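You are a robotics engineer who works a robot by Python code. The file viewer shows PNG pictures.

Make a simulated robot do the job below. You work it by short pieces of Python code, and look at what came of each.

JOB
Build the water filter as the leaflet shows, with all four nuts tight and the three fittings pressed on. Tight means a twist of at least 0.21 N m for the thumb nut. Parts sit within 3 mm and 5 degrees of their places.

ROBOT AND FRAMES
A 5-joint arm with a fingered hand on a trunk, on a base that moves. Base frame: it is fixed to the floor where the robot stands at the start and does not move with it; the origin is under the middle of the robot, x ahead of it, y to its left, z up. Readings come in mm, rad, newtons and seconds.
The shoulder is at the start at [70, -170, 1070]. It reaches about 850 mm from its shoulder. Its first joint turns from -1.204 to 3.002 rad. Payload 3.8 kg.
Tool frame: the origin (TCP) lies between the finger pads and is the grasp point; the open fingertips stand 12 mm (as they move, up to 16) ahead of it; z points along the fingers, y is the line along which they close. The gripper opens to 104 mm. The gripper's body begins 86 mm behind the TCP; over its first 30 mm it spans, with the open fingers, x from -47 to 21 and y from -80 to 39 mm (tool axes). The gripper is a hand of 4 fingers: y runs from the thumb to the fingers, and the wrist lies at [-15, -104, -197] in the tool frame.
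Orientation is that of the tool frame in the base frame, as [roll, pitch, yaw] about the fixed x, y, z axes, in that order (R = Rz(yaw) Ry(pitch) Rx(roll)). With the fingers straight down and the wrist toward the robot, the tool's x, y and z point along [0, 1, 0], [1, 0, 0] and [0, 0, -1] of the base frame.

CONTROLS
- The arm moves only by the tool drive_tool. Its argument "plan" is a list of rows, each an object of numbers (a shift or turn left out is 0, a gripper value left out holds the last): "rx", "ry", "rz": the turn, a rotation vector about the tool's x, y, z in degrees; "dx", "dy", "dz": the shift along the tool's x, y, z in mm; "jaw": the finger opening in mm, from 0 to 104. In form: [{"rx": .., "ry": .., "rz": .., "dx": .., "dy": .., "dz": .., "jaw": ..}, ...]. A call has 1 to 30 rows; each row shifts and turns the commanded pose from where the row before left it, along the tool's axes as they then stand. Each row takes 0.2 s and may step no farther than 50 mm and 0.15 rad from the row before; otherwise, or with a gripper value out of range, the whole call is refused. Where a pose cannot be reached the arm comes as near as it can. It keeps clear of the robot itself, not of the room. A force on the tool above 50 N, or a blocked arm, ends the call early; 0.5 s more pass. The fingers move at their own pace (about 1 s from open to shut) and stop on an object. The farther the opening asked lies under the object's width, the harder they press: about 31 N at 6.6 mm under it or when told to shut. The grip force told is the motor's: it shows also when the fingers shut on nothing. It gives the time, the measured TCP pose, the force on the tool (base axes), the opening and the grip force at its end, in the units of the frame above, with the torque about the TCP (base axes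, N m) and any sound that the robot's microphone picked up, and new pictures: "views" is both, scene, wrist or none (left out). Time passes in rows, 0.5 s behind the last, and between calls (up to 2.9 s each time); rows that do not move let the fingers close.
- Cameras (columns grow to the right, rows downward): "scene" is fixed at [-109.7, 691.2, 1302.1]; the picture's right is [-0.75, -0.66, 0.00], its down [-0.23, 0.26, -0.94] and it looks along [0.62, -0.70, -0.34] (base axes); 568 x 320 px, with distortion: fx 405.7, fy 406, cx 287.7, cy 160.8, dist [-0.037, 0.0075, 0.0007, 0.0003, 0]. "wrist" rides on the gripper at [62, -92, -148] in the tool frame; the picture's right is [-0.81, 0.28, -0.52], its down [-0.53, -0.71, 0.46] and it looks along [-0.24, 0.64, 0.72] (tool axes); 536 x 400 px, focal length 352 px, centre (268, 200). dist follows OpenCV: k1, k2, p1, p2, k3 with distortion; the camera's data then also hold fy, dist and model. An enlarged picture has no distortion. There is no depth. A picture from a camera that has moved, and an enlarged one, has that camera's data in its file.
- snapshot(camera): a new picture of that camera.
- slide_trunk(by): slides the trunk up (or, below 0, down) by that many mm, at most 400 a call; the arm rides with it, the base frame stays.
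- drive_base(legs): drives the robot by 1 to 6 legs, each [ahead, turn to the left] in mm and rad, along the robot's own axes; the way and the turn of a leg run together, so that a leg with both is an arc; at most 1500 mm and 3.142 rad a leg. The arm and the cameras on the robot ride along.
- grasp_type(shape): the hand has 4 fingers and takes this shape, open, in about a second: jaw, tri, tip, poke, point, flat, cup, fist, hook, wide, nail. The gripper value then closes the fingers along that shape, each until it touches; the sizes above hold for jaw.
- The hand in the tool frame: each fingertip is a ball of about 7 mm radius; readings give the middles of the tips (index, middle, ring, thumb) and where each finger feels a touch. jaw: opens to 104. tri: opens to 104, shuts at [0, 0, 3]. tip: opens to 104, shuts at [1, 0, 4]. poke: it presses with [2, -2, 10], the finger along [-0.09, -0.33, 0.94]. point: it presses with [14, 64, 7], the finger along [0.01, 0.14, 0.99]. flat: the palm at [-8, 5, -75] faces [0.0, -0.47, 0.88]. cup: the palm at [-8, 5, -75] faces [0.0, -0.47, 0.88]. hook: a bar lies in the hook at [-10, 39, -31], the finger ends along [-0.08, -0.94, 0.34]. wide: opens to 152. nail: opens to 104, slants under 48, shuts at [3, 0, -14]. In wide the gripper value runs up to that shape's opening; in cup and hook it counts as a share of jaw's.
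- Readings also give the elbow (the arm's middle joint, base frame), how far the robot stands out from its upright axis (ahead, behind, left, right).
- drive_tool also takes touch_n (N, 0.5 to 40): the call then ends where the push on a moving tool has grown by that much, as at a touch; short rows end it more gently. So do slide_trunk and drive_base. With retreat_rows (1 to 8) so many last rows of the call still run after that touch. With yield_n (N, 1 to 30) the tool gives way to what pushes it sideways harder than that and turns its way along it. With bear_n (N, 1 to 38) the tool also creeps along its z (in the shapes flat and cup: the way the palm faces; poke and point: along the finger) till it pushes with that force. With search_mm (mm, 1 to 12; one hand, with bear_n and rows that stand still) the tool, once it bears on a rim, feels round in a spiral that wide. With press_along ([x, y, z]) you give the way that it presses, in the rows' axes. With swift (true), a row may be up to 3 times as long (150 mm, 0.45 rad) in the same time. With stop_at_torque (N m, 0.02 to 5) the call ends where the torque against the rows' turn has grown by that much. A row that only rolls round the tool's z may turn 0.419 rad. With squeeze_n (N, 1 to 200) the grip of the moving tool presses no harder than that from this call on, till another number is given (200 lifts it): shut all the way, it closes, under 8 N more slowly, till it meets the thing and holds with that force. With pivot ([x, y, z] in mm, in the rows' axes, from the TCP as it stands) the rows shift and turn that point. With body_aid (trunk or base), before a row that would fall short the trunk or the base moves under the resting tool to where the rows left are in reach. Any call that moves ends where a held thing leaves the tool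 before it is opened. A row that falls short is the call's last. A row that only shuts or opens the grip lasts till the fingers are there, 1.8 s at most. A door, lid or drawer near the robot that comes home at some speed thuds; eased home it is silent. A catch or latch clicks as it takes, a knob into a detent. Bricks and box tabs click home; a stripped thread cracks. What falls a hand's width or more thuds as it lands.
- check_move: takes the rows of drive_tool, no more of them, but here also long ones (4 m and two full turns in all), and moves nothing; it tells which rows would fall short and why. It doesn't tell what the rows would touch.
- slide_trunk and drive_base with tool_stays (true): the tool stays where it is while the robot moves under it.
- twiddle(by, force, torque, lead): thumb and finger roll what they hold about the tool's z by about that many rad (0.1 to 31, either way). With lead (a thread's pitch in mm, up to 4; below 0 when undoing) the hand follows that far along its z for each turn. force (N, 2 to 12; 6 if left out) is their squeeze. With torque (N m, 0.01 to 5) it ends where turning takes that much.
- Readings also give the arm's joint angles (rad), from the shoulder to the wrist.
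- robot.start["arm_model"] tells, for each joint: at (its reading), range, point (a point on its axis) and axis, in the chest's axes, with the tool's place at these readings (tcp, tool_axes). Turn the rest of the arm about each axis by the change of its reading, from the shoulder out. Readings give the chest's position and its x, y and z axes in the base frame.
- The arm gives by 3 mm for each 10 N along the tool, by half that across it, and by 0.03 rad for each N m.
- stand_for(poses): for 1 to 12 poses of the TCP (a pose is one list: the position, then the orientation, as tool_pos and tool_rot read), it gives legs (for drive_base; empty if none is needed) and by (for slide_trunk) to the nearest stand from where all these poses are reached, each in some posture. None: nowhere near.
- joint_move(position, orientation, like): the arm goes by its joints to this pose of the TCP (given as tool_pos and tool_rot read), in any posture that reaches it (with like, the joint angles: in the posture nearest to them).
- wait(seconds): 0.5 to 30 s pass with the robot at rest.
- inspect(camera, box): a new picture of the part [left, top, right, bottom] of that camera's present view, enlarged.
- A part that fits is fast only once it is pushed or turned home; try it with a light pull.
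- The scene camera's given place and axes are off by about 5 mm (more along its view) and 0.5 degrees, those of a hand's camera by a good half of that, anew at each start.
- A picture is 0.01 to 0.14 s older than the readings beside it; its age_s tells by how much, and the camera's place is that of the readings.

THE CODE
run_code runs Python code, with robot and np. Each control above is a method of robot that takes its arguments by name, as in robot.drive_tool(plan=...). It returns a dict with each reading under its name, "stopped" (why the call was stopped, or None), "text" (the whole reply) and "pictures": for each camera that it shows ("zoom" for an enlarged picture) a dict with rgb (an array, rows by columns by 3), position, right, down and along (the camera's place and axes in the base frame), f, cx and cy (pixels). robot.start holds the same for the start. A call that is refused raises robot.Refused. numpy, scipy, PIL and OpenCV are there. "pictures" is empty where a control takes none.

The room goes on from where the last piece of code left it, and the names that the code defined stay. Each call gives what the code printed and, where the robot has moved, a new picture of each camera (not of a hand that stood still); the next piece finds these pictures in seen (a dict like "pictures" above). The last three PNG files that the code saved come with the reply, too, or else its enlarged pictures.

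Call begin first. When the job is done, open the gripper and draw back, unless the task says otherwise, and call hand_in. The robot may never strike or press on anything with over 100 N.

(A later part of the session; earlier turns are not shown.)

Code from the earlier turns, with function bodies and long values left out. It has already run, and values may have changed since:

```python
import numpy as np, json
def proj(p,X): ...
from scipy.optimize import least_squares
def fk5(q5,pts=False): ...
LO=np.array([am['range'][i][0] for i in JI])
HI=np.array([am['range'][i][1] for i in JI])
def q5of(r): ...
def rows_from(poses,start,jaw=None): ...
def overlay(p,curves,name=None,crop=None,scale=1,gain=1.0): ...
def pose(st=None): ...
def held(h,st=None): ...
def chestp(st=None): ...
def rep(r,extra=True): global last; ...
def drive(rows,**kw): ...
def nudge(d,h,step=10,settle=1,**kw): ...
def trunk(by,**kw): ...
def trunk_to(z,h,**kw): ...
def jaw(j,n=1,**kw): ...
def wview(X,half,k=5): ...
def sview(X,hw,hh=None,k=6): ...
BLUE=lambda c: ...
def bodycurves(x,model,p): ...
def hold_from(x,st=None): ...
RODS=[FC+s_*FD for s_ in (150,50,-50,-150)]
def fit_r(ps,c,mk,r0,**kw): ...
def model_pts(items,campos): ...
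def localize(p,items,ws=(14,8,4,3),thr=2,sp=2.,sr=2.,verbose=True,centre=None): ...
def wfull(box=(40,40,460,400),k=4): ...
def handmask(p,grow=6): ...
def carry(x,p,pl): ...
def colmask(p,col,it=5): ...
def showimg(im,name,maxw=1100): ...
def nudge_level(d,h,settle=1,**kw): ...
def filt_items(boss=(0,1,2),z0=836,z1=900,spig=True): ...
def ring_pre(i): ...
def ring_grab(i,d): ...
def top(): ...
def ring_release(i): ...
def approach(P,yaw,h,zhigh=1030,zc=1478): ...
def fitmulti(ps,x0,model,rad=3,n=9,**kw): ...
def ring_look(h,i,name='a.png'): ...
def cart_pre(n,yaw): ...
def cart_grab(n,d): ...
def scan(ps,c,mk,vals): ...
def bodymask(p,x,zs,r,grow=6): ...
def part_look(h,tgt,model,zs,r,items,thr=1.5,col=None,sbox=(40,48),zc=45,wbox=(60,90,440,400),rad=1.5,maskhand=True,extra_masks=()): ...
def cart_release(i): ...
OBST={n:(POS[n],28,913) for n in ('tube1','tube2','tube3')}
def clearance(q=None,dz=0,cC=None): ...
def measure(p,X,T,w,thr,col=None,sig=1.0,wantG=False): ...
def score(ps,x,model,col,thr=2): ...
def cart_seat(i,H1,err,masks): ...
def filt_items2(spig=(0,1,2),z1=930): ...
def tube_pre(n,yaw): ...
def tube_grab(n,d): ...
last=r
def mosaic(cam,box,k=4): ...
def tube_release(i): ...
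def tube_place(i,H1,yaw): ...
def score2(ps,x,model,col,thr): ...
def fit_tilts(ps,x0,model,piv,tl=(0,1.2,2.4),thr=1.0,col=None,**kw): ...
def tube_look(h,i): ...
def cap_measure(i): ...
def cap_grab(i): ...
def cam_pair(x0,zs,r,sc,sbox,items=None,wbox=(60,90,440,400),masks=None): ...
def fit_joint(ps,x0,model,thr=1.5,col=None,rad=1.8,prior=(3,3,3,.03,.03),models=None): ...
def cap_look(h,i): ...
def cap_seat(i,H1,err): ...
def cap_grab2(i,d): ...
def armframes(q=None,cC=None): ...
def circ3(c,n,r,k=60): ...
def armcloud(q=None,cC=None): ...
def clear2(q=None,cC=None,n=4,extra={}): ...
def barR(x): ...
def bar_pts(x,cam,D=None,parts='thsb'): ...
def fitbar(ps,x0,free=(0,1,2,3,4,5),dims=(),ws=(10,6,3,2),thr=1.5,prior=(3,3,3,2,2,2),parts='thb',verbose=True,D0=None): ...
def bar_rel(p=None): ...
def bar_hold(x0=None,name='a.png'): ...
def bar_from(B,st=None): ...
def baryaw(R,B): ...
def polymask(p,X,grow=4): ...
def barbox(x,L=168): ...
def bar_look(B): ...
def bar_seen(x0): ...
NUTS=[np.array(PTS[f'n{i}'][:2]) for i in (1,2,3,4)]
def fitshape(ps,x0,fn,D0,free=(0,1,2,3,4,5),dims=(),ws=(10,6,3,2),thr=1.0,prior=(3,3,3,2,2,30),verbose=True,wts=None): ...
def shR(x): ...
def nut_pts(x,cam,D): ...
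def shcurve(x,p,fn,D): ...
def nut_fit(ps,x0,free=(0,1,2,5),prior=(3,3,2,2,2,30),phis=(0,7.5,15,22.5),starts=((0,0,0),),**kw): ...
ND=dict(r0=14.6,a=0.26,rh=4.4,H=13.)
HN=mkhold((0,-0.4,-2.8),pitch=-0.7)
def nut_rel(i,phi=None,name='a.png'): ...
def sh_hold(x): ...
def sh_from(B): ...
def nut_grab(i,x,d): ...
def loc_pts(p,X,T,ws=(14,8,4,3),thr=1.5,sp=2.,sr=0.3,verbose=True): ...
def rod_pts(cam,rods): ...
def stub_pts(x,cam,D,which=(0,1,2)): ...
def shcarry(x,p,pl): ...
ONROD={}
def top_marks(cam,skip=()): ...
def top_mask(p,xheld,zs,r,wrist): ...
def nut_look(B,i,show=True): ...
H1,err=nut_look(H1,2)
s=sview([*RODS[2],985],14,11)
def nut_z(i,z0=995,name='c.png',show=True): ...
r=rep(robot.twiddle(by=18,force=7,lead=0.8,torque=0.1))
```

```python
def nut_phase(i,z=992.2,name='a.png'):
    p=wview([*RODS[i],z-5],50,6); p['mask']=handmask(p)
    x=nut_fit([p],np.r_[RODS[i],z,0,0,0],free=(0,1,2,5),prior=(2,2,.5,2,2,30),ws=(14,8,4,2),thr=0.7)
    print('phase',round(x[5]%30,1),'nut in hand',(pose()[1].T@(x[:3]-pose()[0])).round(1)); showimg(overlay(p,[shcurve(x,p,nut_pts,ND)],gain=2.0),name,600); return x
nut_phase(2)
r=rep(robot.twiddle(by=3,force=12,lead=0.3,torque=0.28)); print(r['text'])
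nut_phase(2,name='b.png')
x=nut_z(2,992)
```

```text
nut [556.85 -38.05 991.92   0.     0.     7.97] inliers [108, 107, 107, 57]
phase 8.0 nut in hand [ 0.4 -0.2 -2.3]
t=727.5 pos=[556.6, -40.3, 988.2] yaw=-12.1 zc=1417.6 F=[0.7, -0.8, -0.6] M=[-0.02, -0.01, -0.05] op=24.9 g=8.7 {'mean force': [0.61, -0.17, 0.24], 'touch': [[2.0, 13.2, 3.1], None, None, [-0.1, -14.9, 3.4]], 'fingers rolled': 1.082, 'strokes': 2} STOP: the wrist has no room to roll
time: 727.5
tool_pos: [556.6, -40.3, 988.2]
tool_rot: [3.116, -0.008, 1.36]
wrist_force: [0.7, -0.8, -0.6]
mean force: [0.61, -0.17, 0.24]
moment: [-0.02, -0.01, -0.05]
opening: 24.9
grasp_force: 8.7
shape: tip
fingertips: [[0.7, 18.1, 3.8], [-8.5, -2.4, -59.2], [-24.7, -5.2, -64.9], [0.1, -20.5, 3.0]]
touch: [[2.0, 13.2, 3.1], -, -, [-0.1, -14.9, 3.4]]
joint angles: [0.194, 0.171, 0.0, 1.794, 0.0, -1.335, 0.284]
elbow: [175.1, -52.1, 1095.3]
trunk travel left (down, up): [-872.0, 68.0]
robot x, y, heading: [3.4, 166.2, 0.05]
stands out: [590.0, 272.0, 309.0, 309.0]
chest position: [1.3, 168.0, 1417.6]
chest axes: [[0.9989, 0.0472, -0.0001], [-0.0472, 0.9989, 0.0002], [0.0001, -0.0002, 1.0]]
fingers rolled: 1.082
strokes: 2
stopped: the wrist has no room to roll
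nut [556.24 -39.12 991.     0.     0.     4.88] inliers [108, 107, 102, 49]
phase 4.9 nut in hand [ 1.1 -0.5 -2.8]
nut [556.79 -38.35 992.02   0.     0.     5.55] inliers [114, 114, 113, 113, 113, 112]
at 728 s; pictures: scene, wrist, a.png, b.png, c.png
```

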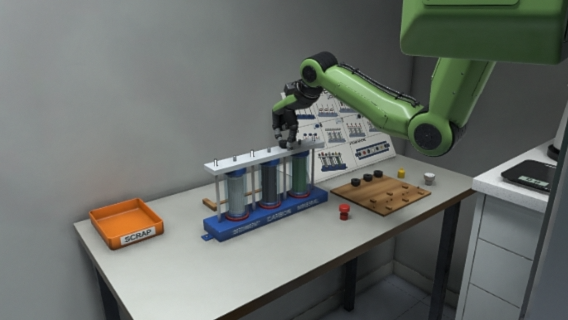

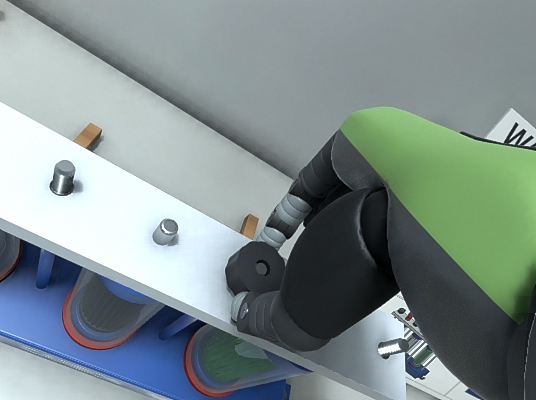

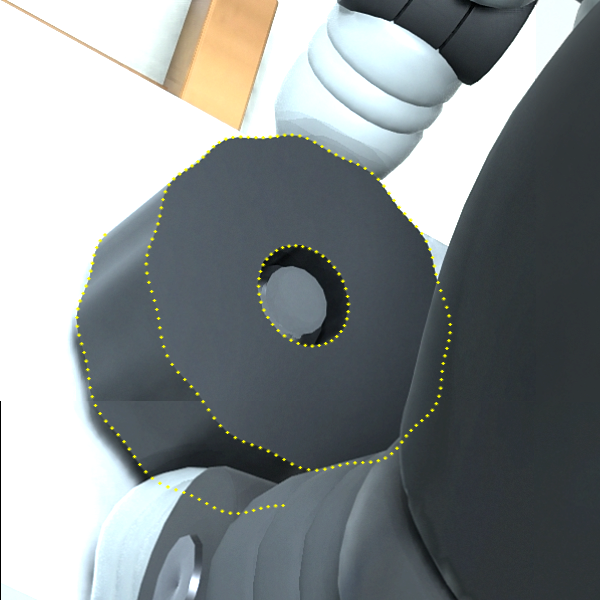

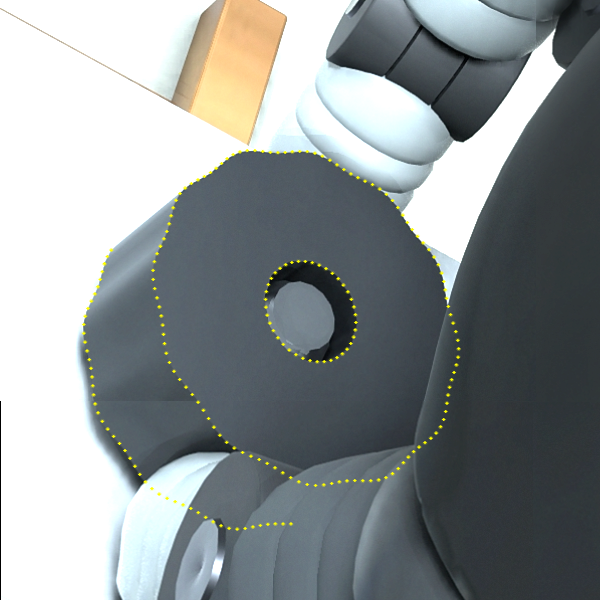

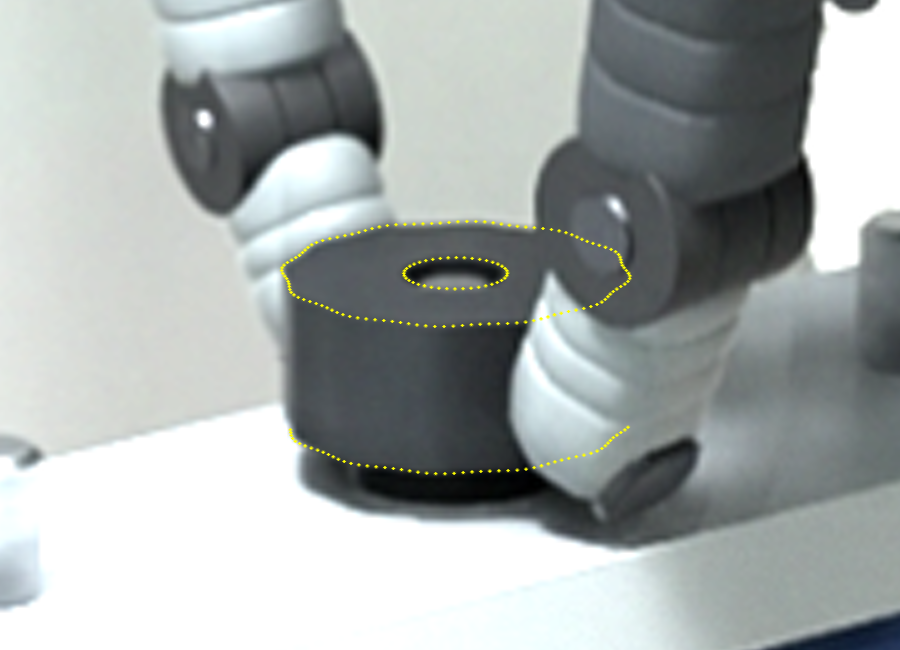

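```python
def ik_pinch(P,pc,yaw,pitch_z,q0,cC=None):
    """tool point pc at P; closing line at this yaw, its z part pitch_z; the lean about the closing line is free"""
    c,C=cC or chestp()
    def f(q):
        t,R=fk5(q); y=C@R[:,1]
        return np.r_[c+C@(t+R@pc)-P,5*(np.degrees(np.arctan2(y[1],y[0]))-yaw),300*(y[2]-pitch_z)]
    r=least_squares(f,q0,bounds=(LO+1e-3,HI-1e-3)); t,R=fk5(r.x); return r.x,np.sqrt(2*r.cost),c+C@t,C@R
PC=np.array([0,-0.5,3.4])
t,R=pose(); y0=np.degrees(np.arctan2(R[1,1],R[0,1])); print(y0,R[2,1])
for dy in (20,10,5,0,-5,-10,-20,-30):
    q,e,tt,RR=ik_pinch(t+R@PC,PC,y0+dy,R[2,1],q5of(last)); print(dy,q,round(e,2),'lean',np.degrees(np.arcsin(RR[2,0])).round(1),clear2(q,None,1))
```

```text
-12.089473107021139 0.02558904101405157
20 [ 0.188  0.144  1.801 -1.298 -0.142] 0.0 lean -13.2 [(89.6, 'rod3', 'body')]
10 [ 0.199  0.158  1.792 -1.329  0.07 ] 0.0 lean -6.4 [(90.0, 'rod3', 'body')]
5 [ 0.199  0.165  1.791 -1.336  0.176] 0.0 lean -3.1 [(90.2, 'rod3', 'body')]
0 [ 0.194  0.173  1.794 -1.338  0.284] 0.0 lean 0.3 [(90.4, 'rod3', 'body')]
-5 [ 0.185  0.18   1.799 -1.334  0.394] 0.0 lean 3.8 [(90.6, 'rod3', 'body')]
-10 [ 0.172  0.188  1.807 -1.322  0.507] 0.0 lean 7.5 [(85.1, 'rod4', 'body')]
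-20 [ 0.127  0.206  1.832 -1.266  0.747] 0.0 lean 16.1 [(69.5, 'rod4', 'body')]
-30 [ 0.042  0.23   1.86  -1.117  1.03 ] 0.0 lean 28.3 [(52.5, 'rod4', 'body')]
at 728 s; pictures: none, as the robot has not moved
```

```python
def turn_rows(dyaw,step=2.5,shift=(0,0,0)):
    t,R=pose(); y0=np.degrees(np.arctan2(R[1,1],R[0,1])); P=t+R@PC
    q,e,ts,Rs=ik_pinch(P,PC,y0,R[2,1],q5of(last)); n=max(1,int(np.ceil(abs(dyaw)/step))); poses=[]
    for s_ in np.linspace(0,1,n+1)[1:]:
        q,e,tt,RR=ik_pinch(P+np.array(shift)*s_,PC,y0+dyaw*s_,R[2,1],q); assert e<.3; poses.append((tt,RR))
    return rows_from(poses,(ts,Rs))
def moment(n=3):
    global last
    M=[];F=[]
    for k in range(n):
        r=robot.wait(seconds=0.5); last=r; M.append(r['moment']); F.append(r['mean force'])
    return np.mean(M,0),np.mean(F,0)
def pinch_offset(i):
    x=nut_phase(i); t,R=pose(); d=x[:3]-[0,0,6.3]-(t+R@PC); print('pinch to nut middle',d.round(2)); return x,d
jaw(38,n=2)
drive(turn_rows(10)+[{}])
x,d=pinch_offset(2)
print(moment())
```

```text
t=729.1 pos=[556.4, -40.1, 988.3] yaw=-12.0 zc=1417.7 F=[-0.6, 0.4, -0.1] M=[-0.01, 0.0, -0.01] op=37.5 g=0.1 {'mean force': [0.04, -0.05, 0.02]} 
t=730.3 pos=[557.2, -38.2, 989.3] yaw=-2.3 zc=1417.7 F=[1.1, 0.2, -0.6] M=[-0.02, 0.0, 0.02] op=37.5 g=0.0  
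nut [557.3  -37.9  992.15   0.     0.    34.7 ] inliers [108, 107, 105, 105]
phase 4.7 nut in hand [-0.   0.2 -2.9]
pinch to nut middle [ 0.54  0.65 -0.06]
(array([ 0.   , -0.003, -0.01 ]), array([-0.07, -0.05,  0.12]))
at 732 s; pictures: scene, wrist, a.png
```

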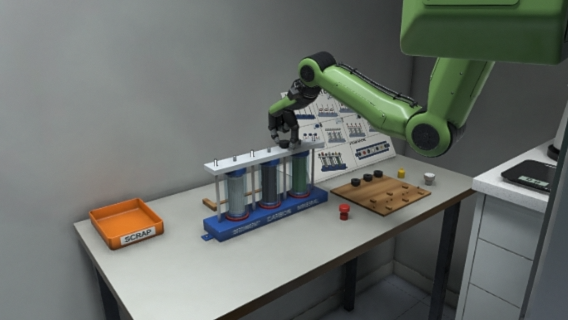

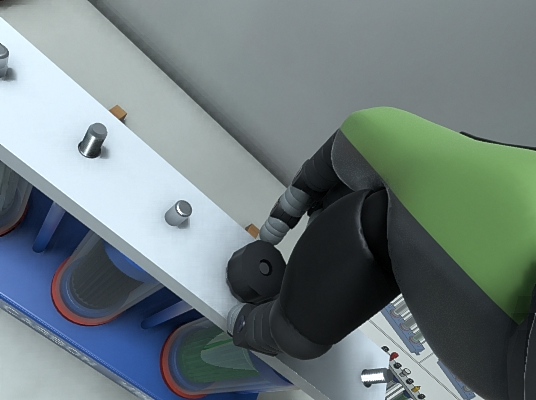

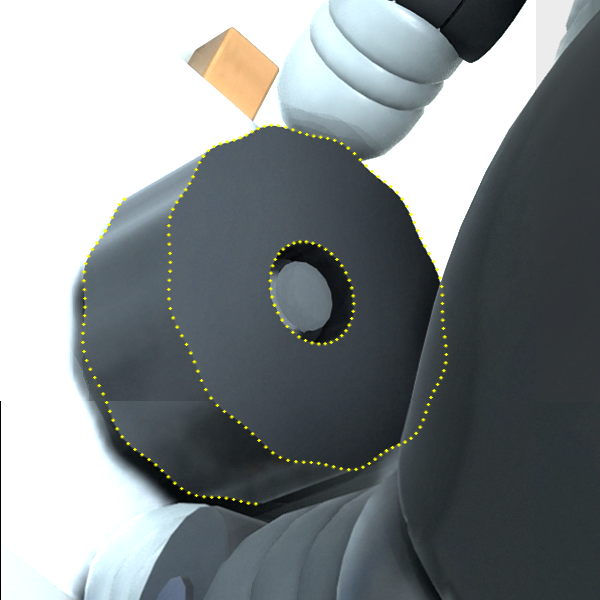

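```python
jaw(10,n=2,squeeze_n=8); jaw(10,n=2,squeeze_n=24)
M,F=moment(); print('M',M.round(3),'F',F.round(1))
for k in range(5):
    r=drive(turn_rows(-2.5)+[{}])
    M,F=moment(2); print('  M',M.round(3),'F',F.round(1),last['fingertips'][0],last['fingertips'][3])
    if M[2]>0.2 or np.linalg.norm(F)>10 or r['stopped']: break
x=nut_phase(2)
```

```text
t=733.3 pos=[557.5, -38.3, 988.8] yaw=-2.3 zc=1417.6 F=[1.3, 0.7, 0.2] M=[0.01, -0.03, -0.04] op=21.8 g=8.0 {'mean force': [0.61, -0.34, 0.46], 'touch': [[1.1, 13.5, 4.3], None, None, [0.3, -15.1, 2.4]]} 
t=734.0 pos=[557.4, -38.2, 988.8] yaw=-2.4 zc=1417.7 F=[1.3, -0.3, 0.2] M=[-0.05, -0.02, -0.06] op=19.3 g=23.8 {'mean force': [0.73, -0.45, -0.08], 'touch': [[0.0, 14.0, 3.2], None, None, [0.3, -15.3, 3.5]]} 
M [ 0.    -0.013 -0.033] F [ 0.6 -0.2 -0. ]
t=736.5 pos=[557.4, -38.6, 989.0] yaw=-4.5 zc=1417.6 F=[0.6, -1.2, 0.5] M=[-0.03, -0.07, -0.12] op=19.4 g=24.0 {'touch': [[1.8, 13.9, 3.4], None, None, [-1.8, -14.6, 2.5]]} 
  M [-0.015 -0.04  -0.1  ] F [0.5 0.1 0.2] [0.4, 17.0, 3.6] [0.0, -19.5, 3.0]
t=738.2 pos=[557.3, -38.5, 989.0] yaw=-7.0 zc=1419.1 F=[1.7, -0.7, 0.3] M=[0.02, -0.05, -0.05] op=19.1 g=24.2 {'touch': [[1.9, 13.8, 3.6], None, None, [-1.2, -15.7, 3.5]]} 
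  M [-0.01  -0.035 -0.025] F [ 1.2 -0.3  0. ] [1.8, 17.2, 3.3] [-0.2, -18.5, 3.1]
t=739.8 pos=[557.6, -38.6, 989.1] yaw=-9.7 zc=1419.1 F=[-0.4, -1.7, -1.6] M=[-0.03, -0.02, 0.02] op=18.8 g=24.2 {'touch': [[2.1, 13.2, 4.2], None, None, [-1.0, -15.8, 3.1]]} 
  M [-0.035 -0.005  0.08 ] F [ 0.1 -0.7 -2. ] [-0.3, 17.1, 4.2] [-0.1, -20.3, 3.0]
t=741.3 pos=[557.3, -37.9, 989.3] yaw=-11.6 zc=1419.2 F=[0.6, 0.1, -1.1] M=[0.01, 0.03, 0.11] op=18.6 g=23.6 {'touch': [[-0.4, 13.0, 4.4], None, None, [-2.0, -14.8, 2.9]]} 
  M [-0.01   0.03   0.155] F [ 0.2 -0.3 -0. ] [-0.3, 17.1, 4.2] [-2.1, -18.9, 2.8]
t=742.9 pos=[557.4, -37.7, 989.4] yaw=-14.2 zc=1419.1 F=[0.1, -1.8, -1.7] M=[-0.02, 0.0, 0.16] op=18.3 g=23.9 {'touch': [[-0.1, 12.9, 3.4], None, None, [-2.0, -14.8, 2.4]]} 
  M [-0.035  0.005  0.18 ] F [-0.7 -0.6 -1.6] [1.0, 16.6, 3.5] [-2.1, -18.9, 2.8]
nut [556.62 -37.96 992.18   0.     0.     3.99] inliers [101, 100, 99, 68]
phase 4.0 nut in hand [ 0.2 -0.7 -2.8]
at 744 s; pictures: scene, wrist, a.png
```

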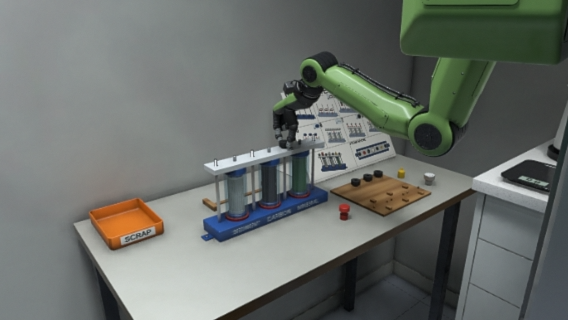

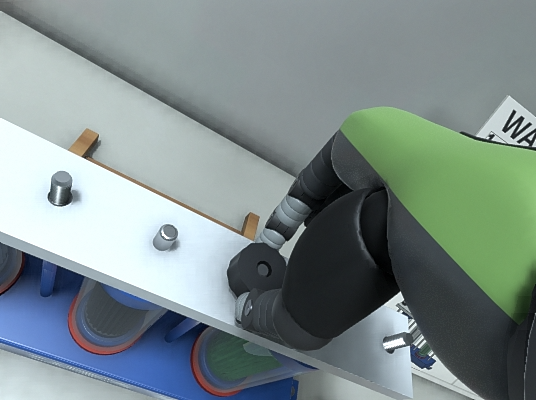

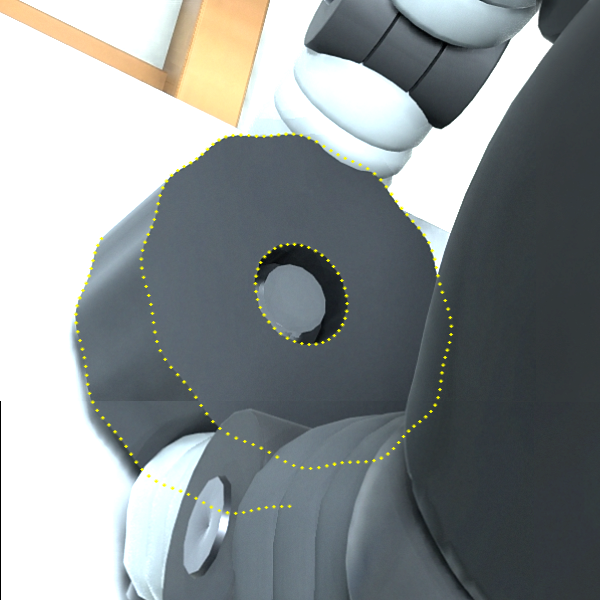

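```python
for k in range(4):
    r=drive(turn_rows(-2.5)+[{}])
    M,F=moment(3); print('  M',M.round(3),'F',F.round(1),last['fingertips'][0],last['fingertips'][3])
    x=nut_phase(2)
    if M[2]>0.27 or np.linalg.norm(F)>10 or r['stopped']: break
```

```text
t=744.5 pos=[557.1, -37.9, 989.5] yaw=-16.7 zc=1418.6 F=[0.2, -1.7, -2.6] M=[-0.03, 0.04, 0.21] op=18.4 g=24.1 {'touch': [[0.2, 12.2, 3.4], None, None, [-1.3, -15.0, 2.4]]} 
  M [-0.007  0.     0.22 ] F [ 0.  -2.1 -1.7] [1.0, 16.6, 3.5] [0.4, -18.9, 2.8]
nut [556.6  -37.89 992.13   0.     0.     2.6 ] inliers [101, 100, 100, 98]
phase 2.6 nut in hand [ 0.2 -0.4 -2.6]
t=746.5 pos=[556.9, -37.9, 989.3] yaw=-19.0 zc=1418.7 F=[-0.5, -2.4, 0.2] M=[-0.03, -0.01, 0.26] op=18.8 g=24.1 {'touch': [[1.4, 14.1, 3.7], None, None, [-0.5, -15.6, 3.3]]} 
  M [-0.017  0.043  0.227] F [-0.2 -3.5 -0.1] [1.0, 16.6, 3.5] [0.4, -18.9, 2.8]
nut [556.61 -37.95 992.11   0.     0.    30.78] inliers [96, 94, 93, 64]
phase 0.8 nut in hand [ 0.1 -0.2 -2.8]
t=748.5 pos=[556.9, -38.1, 989.3] yaw=-21.6 zc=1418.6 F=[0.2, -3.0, -0.3] M=[-0.04, -0.02, 0.24] op=18.8 g=24.2 {'touch': [[1.2, 13.6, 4.6], None, None, [1.2, -15.1, 3.2]]} 
  M [-0.04   0.017  0.25 ] F [ 0.3 -2.7 -0.4] [1.0, 16.6, 3.5] [1.1, -18.6, 3.7]
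nut [557.02 -36.82 991.7    0.     0.    28.2 ] inliers [94, 93, 90, 46]
phase 28.2 nut in hand [ 0.6 -0.2 -2.8]
t=750.6 pos=[557.2, -37.2, 988.9] yaw=-24.1 zc=1419.0 F=[-1.1, -1.8, -0.9] M=[-0.02, -0.02, 0.27] op=18.8 g=23.9 {'touch': [[0.7, 13.4, 4.7], None, None, [0.8, -14.6, 2.8]]} 
  M [-0.06   0.007  0.26 ] F [-1.7 -1.6 -0.4] [1.0, 16.6, 3.5] [1.1, -18.6, 3.7]
nut [557.11 -36.79 991.56   0.     0.    -3.95] inliers [94, 93, 43, 40]
phase 26.0 nut in hand [ 0.7 -0.3 -2.6]
at 752 s; pictures: scene, wrist, a.png
```

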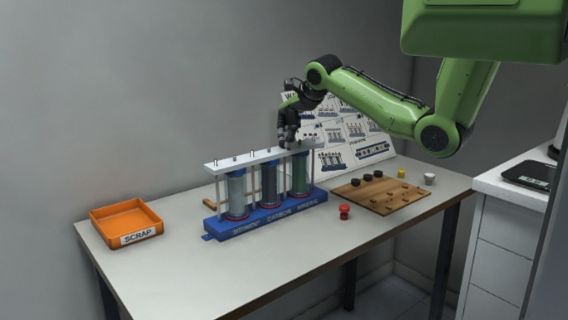

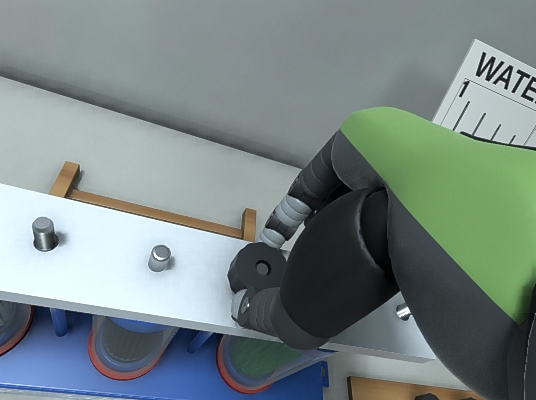

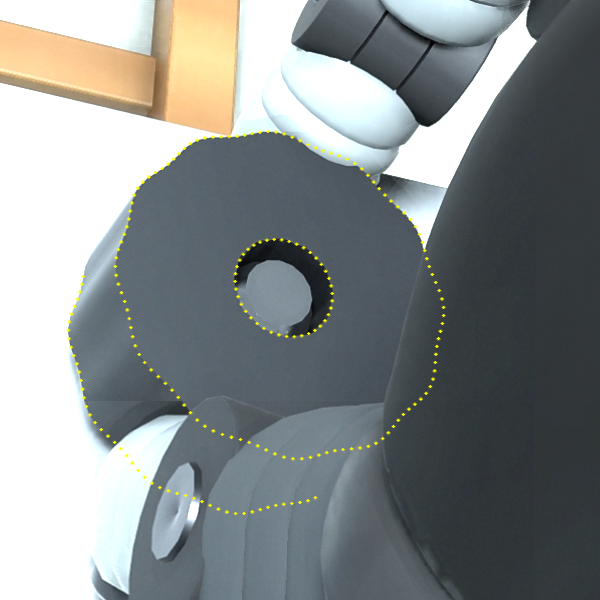

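```python
for k in range(2):
    r=drive(turn_rows(-2.5)+[{}])
    M,F=moment(4); print('  M',M.round(3),'F',F.round(1))
    x=nut_phase(2)
    if M[2]>0.295 or np.linalg.norm(F)>10 or r['stopped']: break
jaw(40,n=2)
x=nut_phase(2,name='b.png')
```

```text
t=752.6 pos=[557.1, -37.3, 988.8] yaw=-26.5 zc=1419.1 F=[-1.0, -1.5, 0.5] M=[-0.02, 0.02, 0.28] op=18.8 g=23.9 {'touch': [[-0.4, 12.7, 3.5], None, None, [1.1, -14.9, 2.4]]} 
  M [-0.022  0.02   0.262] F [-1.4 -2.   0.2]
nut [557.12 -36.82 991.48   0.     0.    -5.8 ] inliers [95, 94, 70, 47]
phase 24.2 nut in hand [ 0.8 -0.2 -2.6]
t=755.1 pos=[557.0, -37.2, 988.8] yaw=-29.1 zc=1419.0 F=[-0.5, -3.0, -0.3] M=[-0.01, 0.0, 0.22] op=18.8 g=23.7 {'touch': [[0.3, 13.9, 4.4], None, None, [1.4, -15.0, 3.4]]} 
  M [-0.042  0.003  0.26 ] F [-0.9 -3.  -0. ]
nut [557.11 -36.78 991.44   0.     0.    21.79] inliers [95, 94, 39, 36]
phase 21.8 nut in hand [ 0.9 -0.1 -2.6]
t=758.9 pos=[557.9, -39.3, 989.4] yaw=-29.5 zc=1419.1 F=[-0.1, 0.1, 0.0] M=[0.0, -0.03, -0.02] op=40.1 g=0.0 {'mean force': [-0.29, -0.59, -0.36]} 
nut [558.   -38.36 991.17   0.     0.    22.52] inliers [104, 103, 102, 57]
phase 22.5 nut in hand [ 1.3 -0.3 -1.5]
at 759 s; pictures: scene, wrist, a.png, b.png
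```

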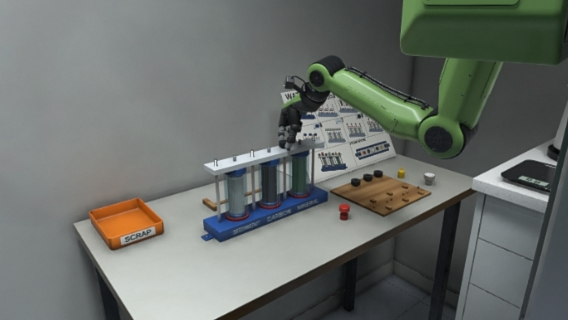

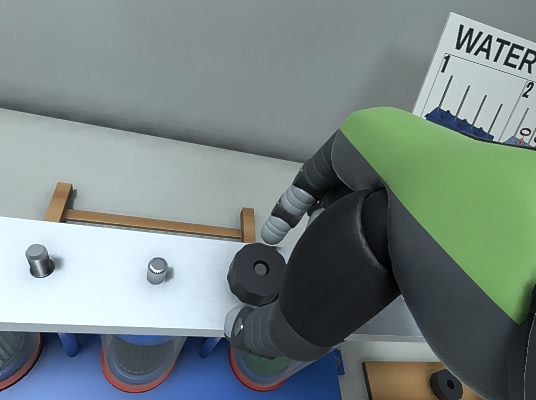

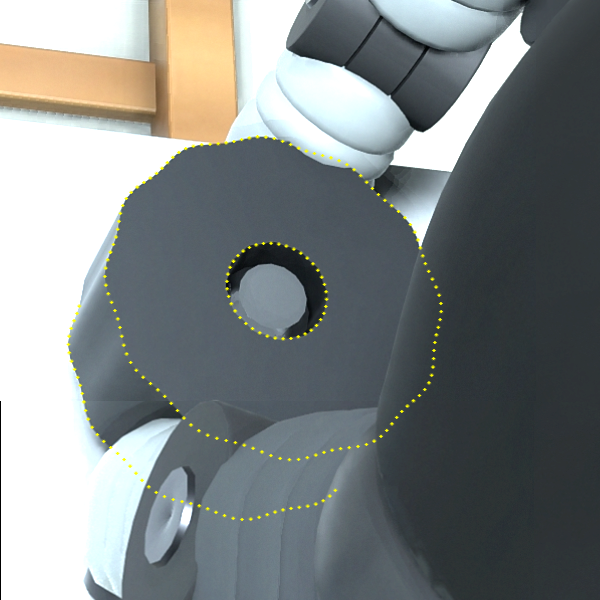

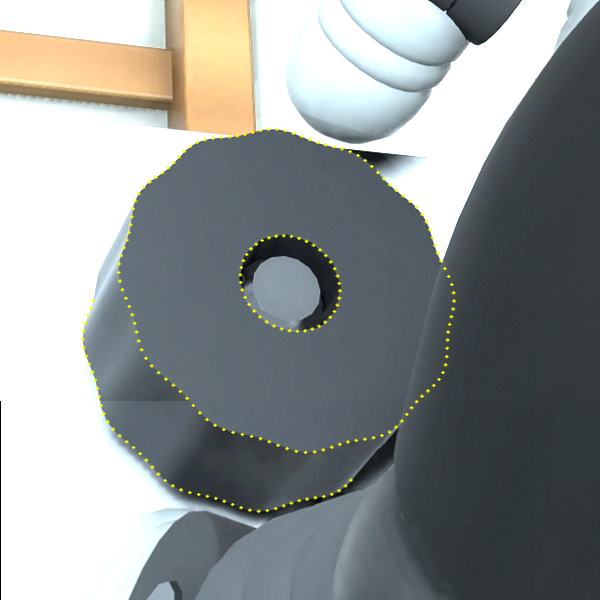

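```python
import io, contextlib
def quiet(f,*a,**k):
    with contextlib.redirect_stdout(io.StringIO()): return f(*a,**k)
def cyaw(): R=pose()[1]; return np.degrees(np.arctan2(R[1,1],R[0,1]))
def lean(): return np.degrees(np.arcsin(pose()[1][2,0]))
def tighten(i,yup,target=0.30,strokes=3,back=12,fwd=16):
    for s_ in range(strokes):
        if last['opening']<36: quiet(jaw,40,n=2)
        quiet(drive,turn_rows(yup+back-cyaw(),step=4)+[{}])
        x,d=quiet(pinch_offset,i); assert np.linalg.norm(d)<4,d
        if np.linalg.norm(d)>1.0: quiet(drive,turn_rows(0,shift=d*.85)+[{}]); x,d=quiet(pinch_offset,i)
        print(f'stroke {s_}: phase {x[5]%30:.1f} offset',d.round(1),'lean',round(lean(),1))
        quiet(jaw,10,n=2,squeeze_n=8); quiet(jaw,10,n=2,squeeze_n=24); M=np.zeros(3); done=False
        while cyaw()>yup-fwd:
            r=quiet(drive,turn_rows(-4 if M[2]<target-0.1 else -2.5,step=2)+[{}])
            M,F=moment(2 if M[2]<target-0.1 else 4); x=quiet(nut_phase,i)
            print(f'  yaw {cyaw():.1f} phase {x[5]%30:.1f} M',M.round(3),'F',F.round(1),r['stopped'] or '',{k:v for k,v in r.items() if 'sound' in k or 'hear' in k} or '')
            if M[2]>target: done=True; break
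            if np.linalg.norm(F)>10 or r['stopped']: done=None; break
        quiet(jaw,40,n=2)
        if done or done is None: break
    x=quiet(nut_phase,i,name='b.png'); print('released: phase',round(x[5]%30,1))
    quiet(drive,turn_rows(yup-cyaw(),step=4)+[{}])
    return done
tighten(2,-12,strokes=1)
```

```text
stroke 0: phase 22.6 offset [ 0.2 -0.1 -0.3] lean -7.6
  yaw -3.7 phase 22.1 M [ 0.    -0.02   0.115] F [ 2.  -0.   0.7]  
  yaw -7.5 phase 21.8 M [-0.02  -0.015  0.235] F [ 0.2 -1.   2.6]  
  yaw -10.2 phase 21.9 M [-0.018  0.022  0.158] F [-0.8 -7.1  3.6]  
  yaw -14.1 phase 21.6 M [-0.045  0.015  0.28 ] F [-2.6 -8.5  4. ]  
  yaw -16.3 phase 19.8 M [-0.038  0.012  0.278] F [-1.8 -8.3  2.8]  
  yaw -19.3 phase 17.3 M [-0.06  -0.002  0.275] F [-1.2 -7.6  2.7]  
  yaw -21.4 phase 16.4 M [-0.045  0.005  0.278] F [-2.9 -7.5  2.4]  
  yaw -24.0 phase 14.7 M [-0.048 -0.003  0.283] F [-3.6 -8.8  2.1]  
  yaw -26.7 phase 15.3 M [-0.062 -0.045  0.12 ] F [-2.1 -1.   1. ]  
  yaw -30.7 phase 15.3 M [ 0.01  -0.035  0.11 ] F [-1.3  2.2  1.5]  
released: phase 15.4
at 792 s; pictures: scene, wrist, a.png, b.png
```

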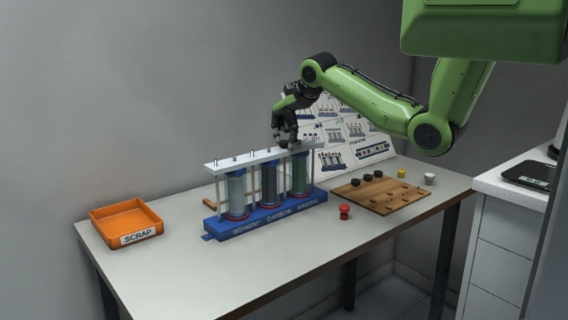

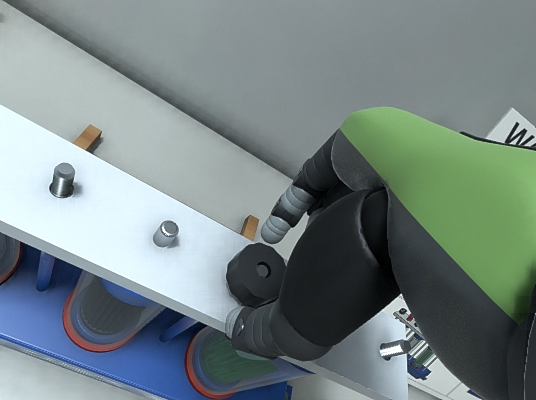

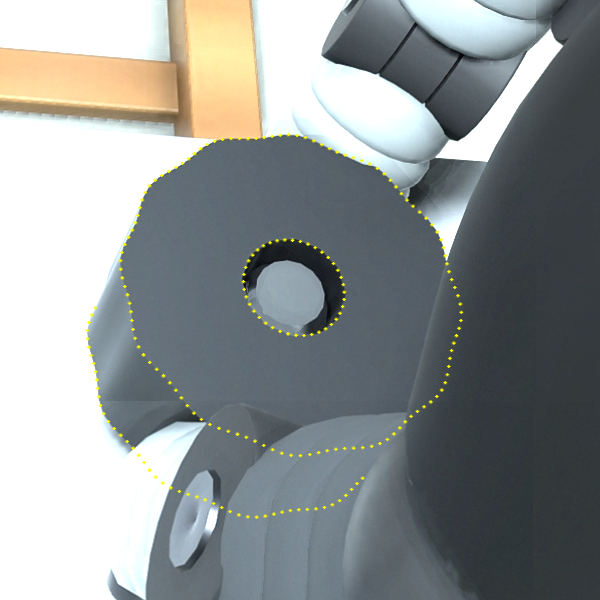

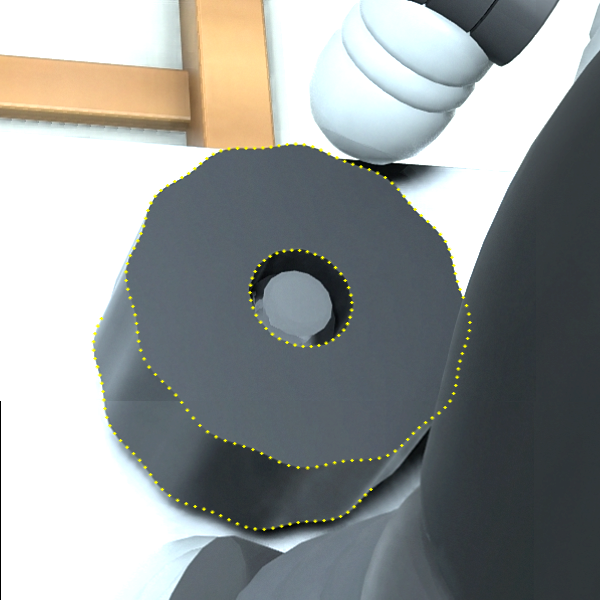

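```python
ONROD[2]=992.1; OBST['nut2']=(np.array(RODS[2]),15,993)
jaw(46,n=1); trunk(40,touch_n=4)
NYAW=[-36,-42,-48,-54]
def to_nut(i):
    approach(NUTS[i],NYAW[i],HN,zhigh=1045)
    c=clear2(None,(chestp()[0]+[0,0,825.5-held(HN)[2]],chestp()[1])); print(c); assert c[0][0]>15
    trunk_to(860,HN)
    return nut_rel(i)
x,d=to_nut(1)
```

```text
t=792.1 pos=[558.0, -38.9, 988.9] yaw=-12.2 zc=1418.8 F=[-0.4, 0.0, 0.0] M=[-0.02, 0.02, -0.01] op=43.7 g=0.2 {'mean force': [-0.37, -0.1, -0.11]} 
t=795.1 pos=[558.0, -39.4, 1029.3] yaw=-12.0 zc=1458.7 F=[-0.2, 0.3, 0.4] M=[0.0, 0.03, -0.02] op=43.7 g=0.1  
t=795.8 pos=[557.9, -39.2, 1048.3] yaw=-12.0 zc=1478.9 F=[-0.1, 0.3, 0.1] M=[0.01, -0.02, 0.05] op=43.7 g=0.1  
heading -14.3 [ 0.339  0.298  1.529 -1.279  0.47 ] 0.0
t=798.9 pos=[474.6, -192.1, 1047.1] yaw=-29.1 zc=1479.1 F=[-0.9, 0.4, -0.2] M=[0.0, -0.02, -0.03] op=43.7 g=0.0 {'mean force': [0.13, -0.04, -0.12]} 
  base [1.7, 166.5, -0.246] heading -14.2
t=800.4 pos=[491.8, -282.2, 1040.2] yaw=-41.9 zc=1477.5 F=[0.5, 0.4, -0.2] M=[0.02, -0.05, -0.01] op=43.7 g=0.1  
[(33.9, 'bar0', 'cam'), (80.0, 'bar0', 'wrist'), (84.8, 'bar0', 'flange'), (88.7, 'bar0', 'body')]
t=802.9 pos=[492.3, -283.6, 858.0] yaw=-41.9 zc=1295.2 F=[-1.0, -0.4, -0.5] M=[0.03, -0.01, -0.01] op=43.7 g=0.1  
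nut [ 491.4  -283.98  824.97    0.      0.     20.98] inliers [149, 149, 148, 74]
to nut [ -0.58  -0.67 -35.82]
at 803 s; pictures: scene, wrist, a.png
```

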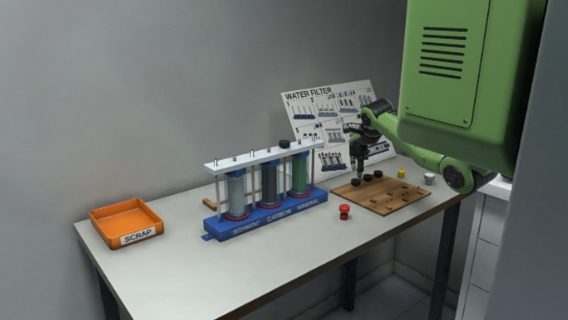

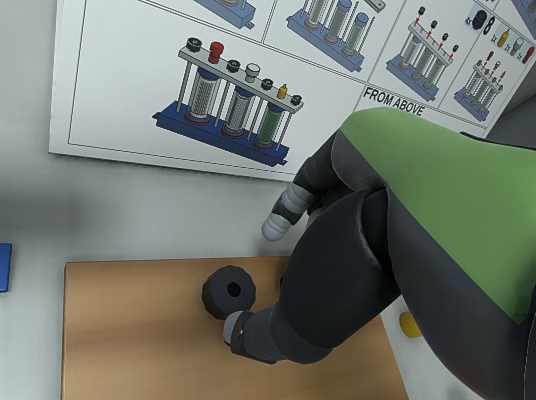

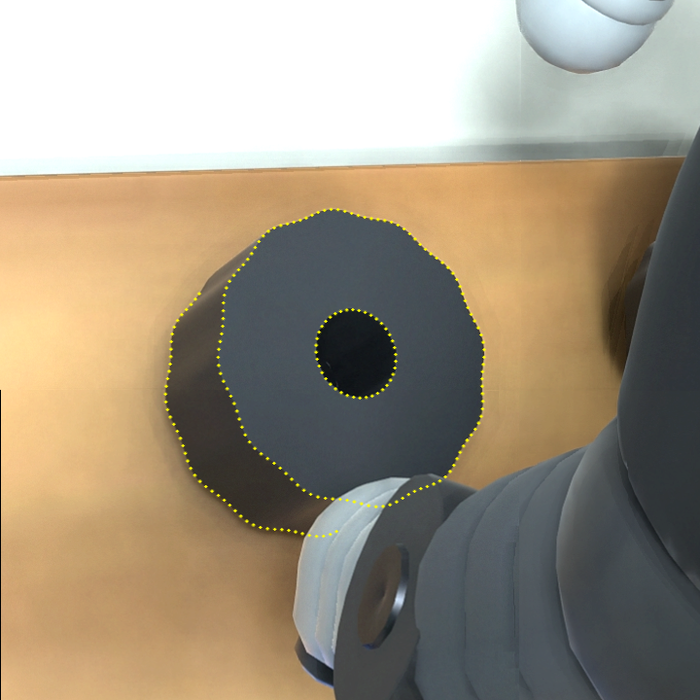

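```python
q=wfull((380,0,536,135),6); showimg(q['rgb'],'c.png',1000)
H1=nut_grab(1,x,d)
```

```text
t=803.4 pos=[491.9, -283.5, 857.5] yaw=-41.8 zc=1295.8 F=[-0.8, 0.0, 0.1] M=[0.01, 0.0, -0.01] op=43.7 g=0.0  
t=806.3 pos=[491.6, -283.8, 822.1] yaw=-41.9 zc=1261.3 F=[1.0, -0.1, 0.9] M=[0.01, 0.0, -0.02] op=43.7 g=0.0  
nut [ 491.47 -284.    825.31    0.      0.     20.92] inliers [106, 104, 103, 49]
to nut [ 0.2  -0.49  0.41]
hold p [-0.23  0.08 -3.21] lean, pitch [-0.   -0.72]
t=807.6 pos=[491.4, -283.6, 821.7] yaw=-41.9 zc=1261.3 F=[-0.5, 0.3, 0.5] M=[0.0, 0.01, -0.01] op=21.6 g=4.3 {'mean force': [-0.22, 0.13, 0.21], 'touch': [[1.2, 12.2, 3.9], None, None, [-0.8, -15.3, 2.9]]} 
t=808.3 pos=[491.5, -283.6, 821.6] yaw=-41.9 zc=1261.3 F=[-1.1, 0.1, -0.9] M=[0.04, 0.02, 0.01] op=22.0 g=7.2 {'mean force': [-0.59, -0.11, 0.24], 'touch': [[0.9, 12.9, 4.2], None, None, [-0.8, -15.4, 3.1]]} 
t=809.4 pos=[491.8, -284.2, 851.8] yaw=-41.9 zc=1289.9 F=[0.1, 0.2, 0.1] M=[-0.01, 0.03, -0.02] op=21.9 g=7.2 {'touch': [[0.5, 12.8, 3.3], None, None, [-0.3, -16.1, 3.0]]} 
nut [ 490.92 -283.49  855.58   -0.6    -0.06   23.72] inliers [98, 98, 49]
hold p [-0.06 -1.08 -3.8 ] lean, pitch [-0.41 -0.28]
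at 809 s; pictures: scene, wrist, c.png, a.png, b.png
```

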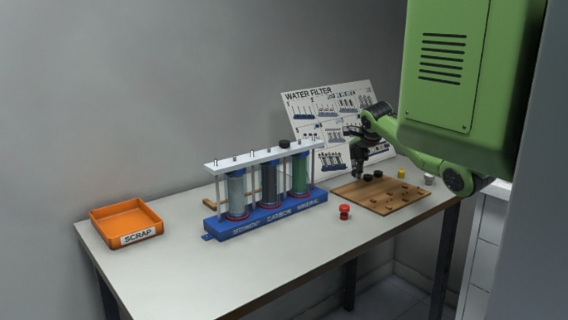

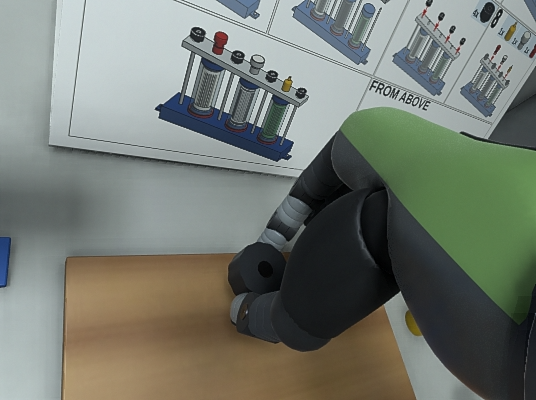

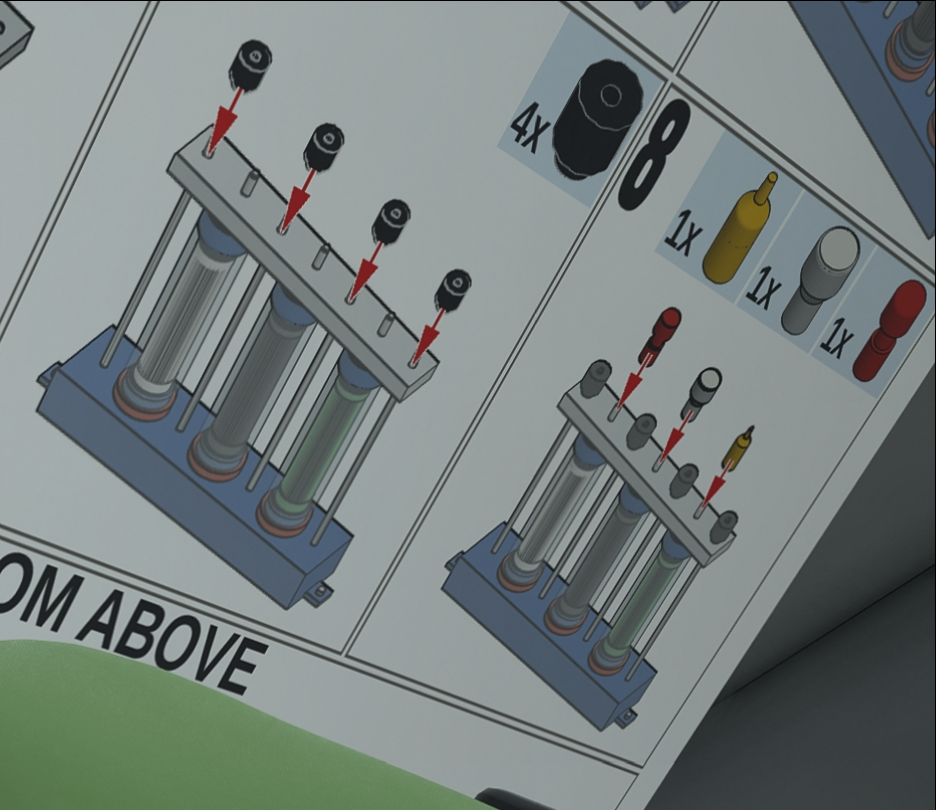

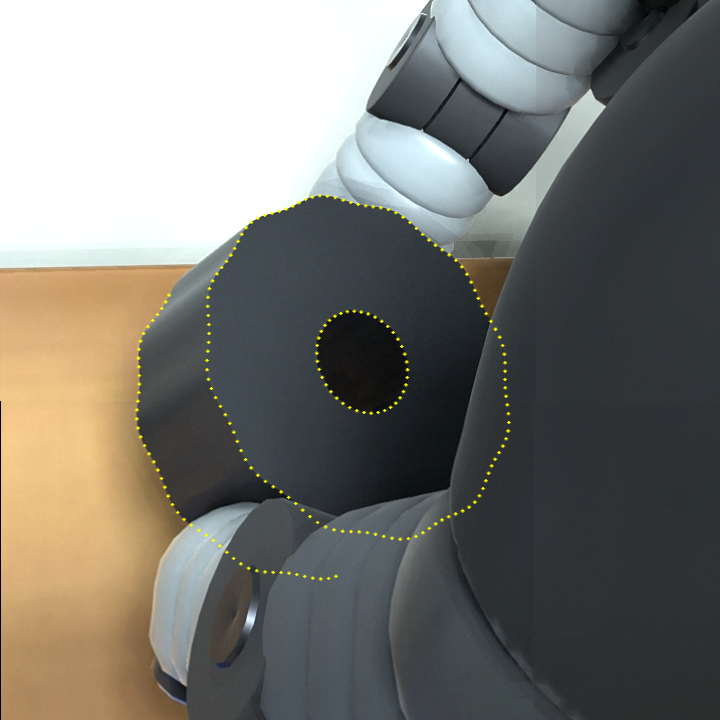

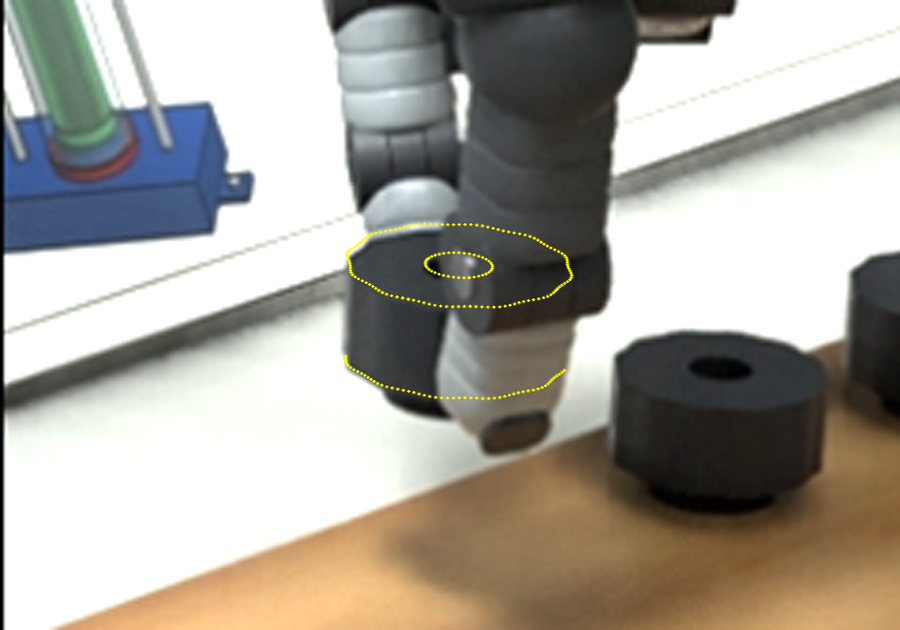

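```python
def to_rod(i,yaw,B):
    approach(RODS[i],yaw,B,zhigh=1055)
    trunk_to(1018,B,touch_n=2)
    B,err=nut_look(B,i)
    for k in range(4):
        if np.hypot(*err[:2])<0.55: break
        assert np.hypot(*err[:2])<6
        nudge([err[0]*.85,err[1]*.85,0],B); B,err=nut_look(B,i)
    return B,err
H1,err=to_rod(1,-9,H1)
```

```text
t=812.1 pos=[491.5, -283.2, 1038.9] yaw=-41.9 zc=1476.3 F=[-0.5, -0.8, 0.2] M=[0.02, -0.02, 0.02] op=22.6 g=6.8 {'touch': [[0.3, 12.9, 3.5], None, None, [-1.7, -16.3, 3.0]]} 
t=812.8 pos=[490.1, -283.1, 1052.7] yaw=-42.3 zc=1476.3 F=[-0.8, 0.3, -0.7] M=[0.0, 0.01, 0.0] op=21.8 g=7.9 {'touch': [[1.0, 12.9, 4.5], None, None, [-0.5, -16.3, 3.0]]} 
heading 19.9 [ 0.098  0.328  1.899 -1.429  0.57 ] 0.0
t=816.9 pos=[661.0, 77.6, 1052.5] yaw=-7.4 zc=1475.9 F=[0.1, -0.2, -0.6] M=[0.02, -0.01, 0.02] op=23.3 g=7.0 {'mean force': [0.16, 0.1, -0.03], 'touch': [[1.6, 12.6, 3.9], None, None, [-1.4, -15.1, 2.9]]} 
  base [2.9, 165.2, 0.358] heading 20.7
t=818.3 pos=[575.1, 61.6, 1051.7] yaw=-9.8 zc=1476.8 F=[-0.3, 0.5, -0.5] M=[0.0, 0.03, -0.03] op=23.3 g=6.7 {'touch': [[1.2, 12.8, 3.2], None, None, [-0.7, -15.1, 3.3]]} 
t=821.0 pos=[574.8, 60.5, 1013.9] yaw=-9.8 zc=1438.8 F=[0.3, -0.5, 0.6] M=[-0.02, 0.0, -0.01] op=23.3 g=6.9 {'touch': [[0.8, 12.6, 4.3], None, None, [-1.6, -14.9, 2.8]]} 
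loc [-0.9  -0.36 -1.14  0.03 -0.03  1.74] inl 246 / 310 sd [0.04 0.04 0.05 0.16 0.17 0.21]
loc [-0.49  0.   -0.23 -0.    0.    0.  ] inl 413 / 495 sd [0.41 0.35 0.2  0.03 0.03 0.03]
nut [ 573.46   60.51 1016.63    0.49    1.2    56.6 ] inliers [102, 102, 98]
nut [ 572.95   60.89 1017.58    0.38    1.37   56.52] inliers [189]
hold p [ 0.44 -1.16 -4.83] lean, pitch [-0.15 -1.51]
wrist to rod [-0.67  0.12  6.23] tilt [0.5 1.2]
both to rod [-0.1  -0.23  7.19] tilt [0.4 1.4]
at 821 s; pictures: scene, wrist, a.png, b.png
```

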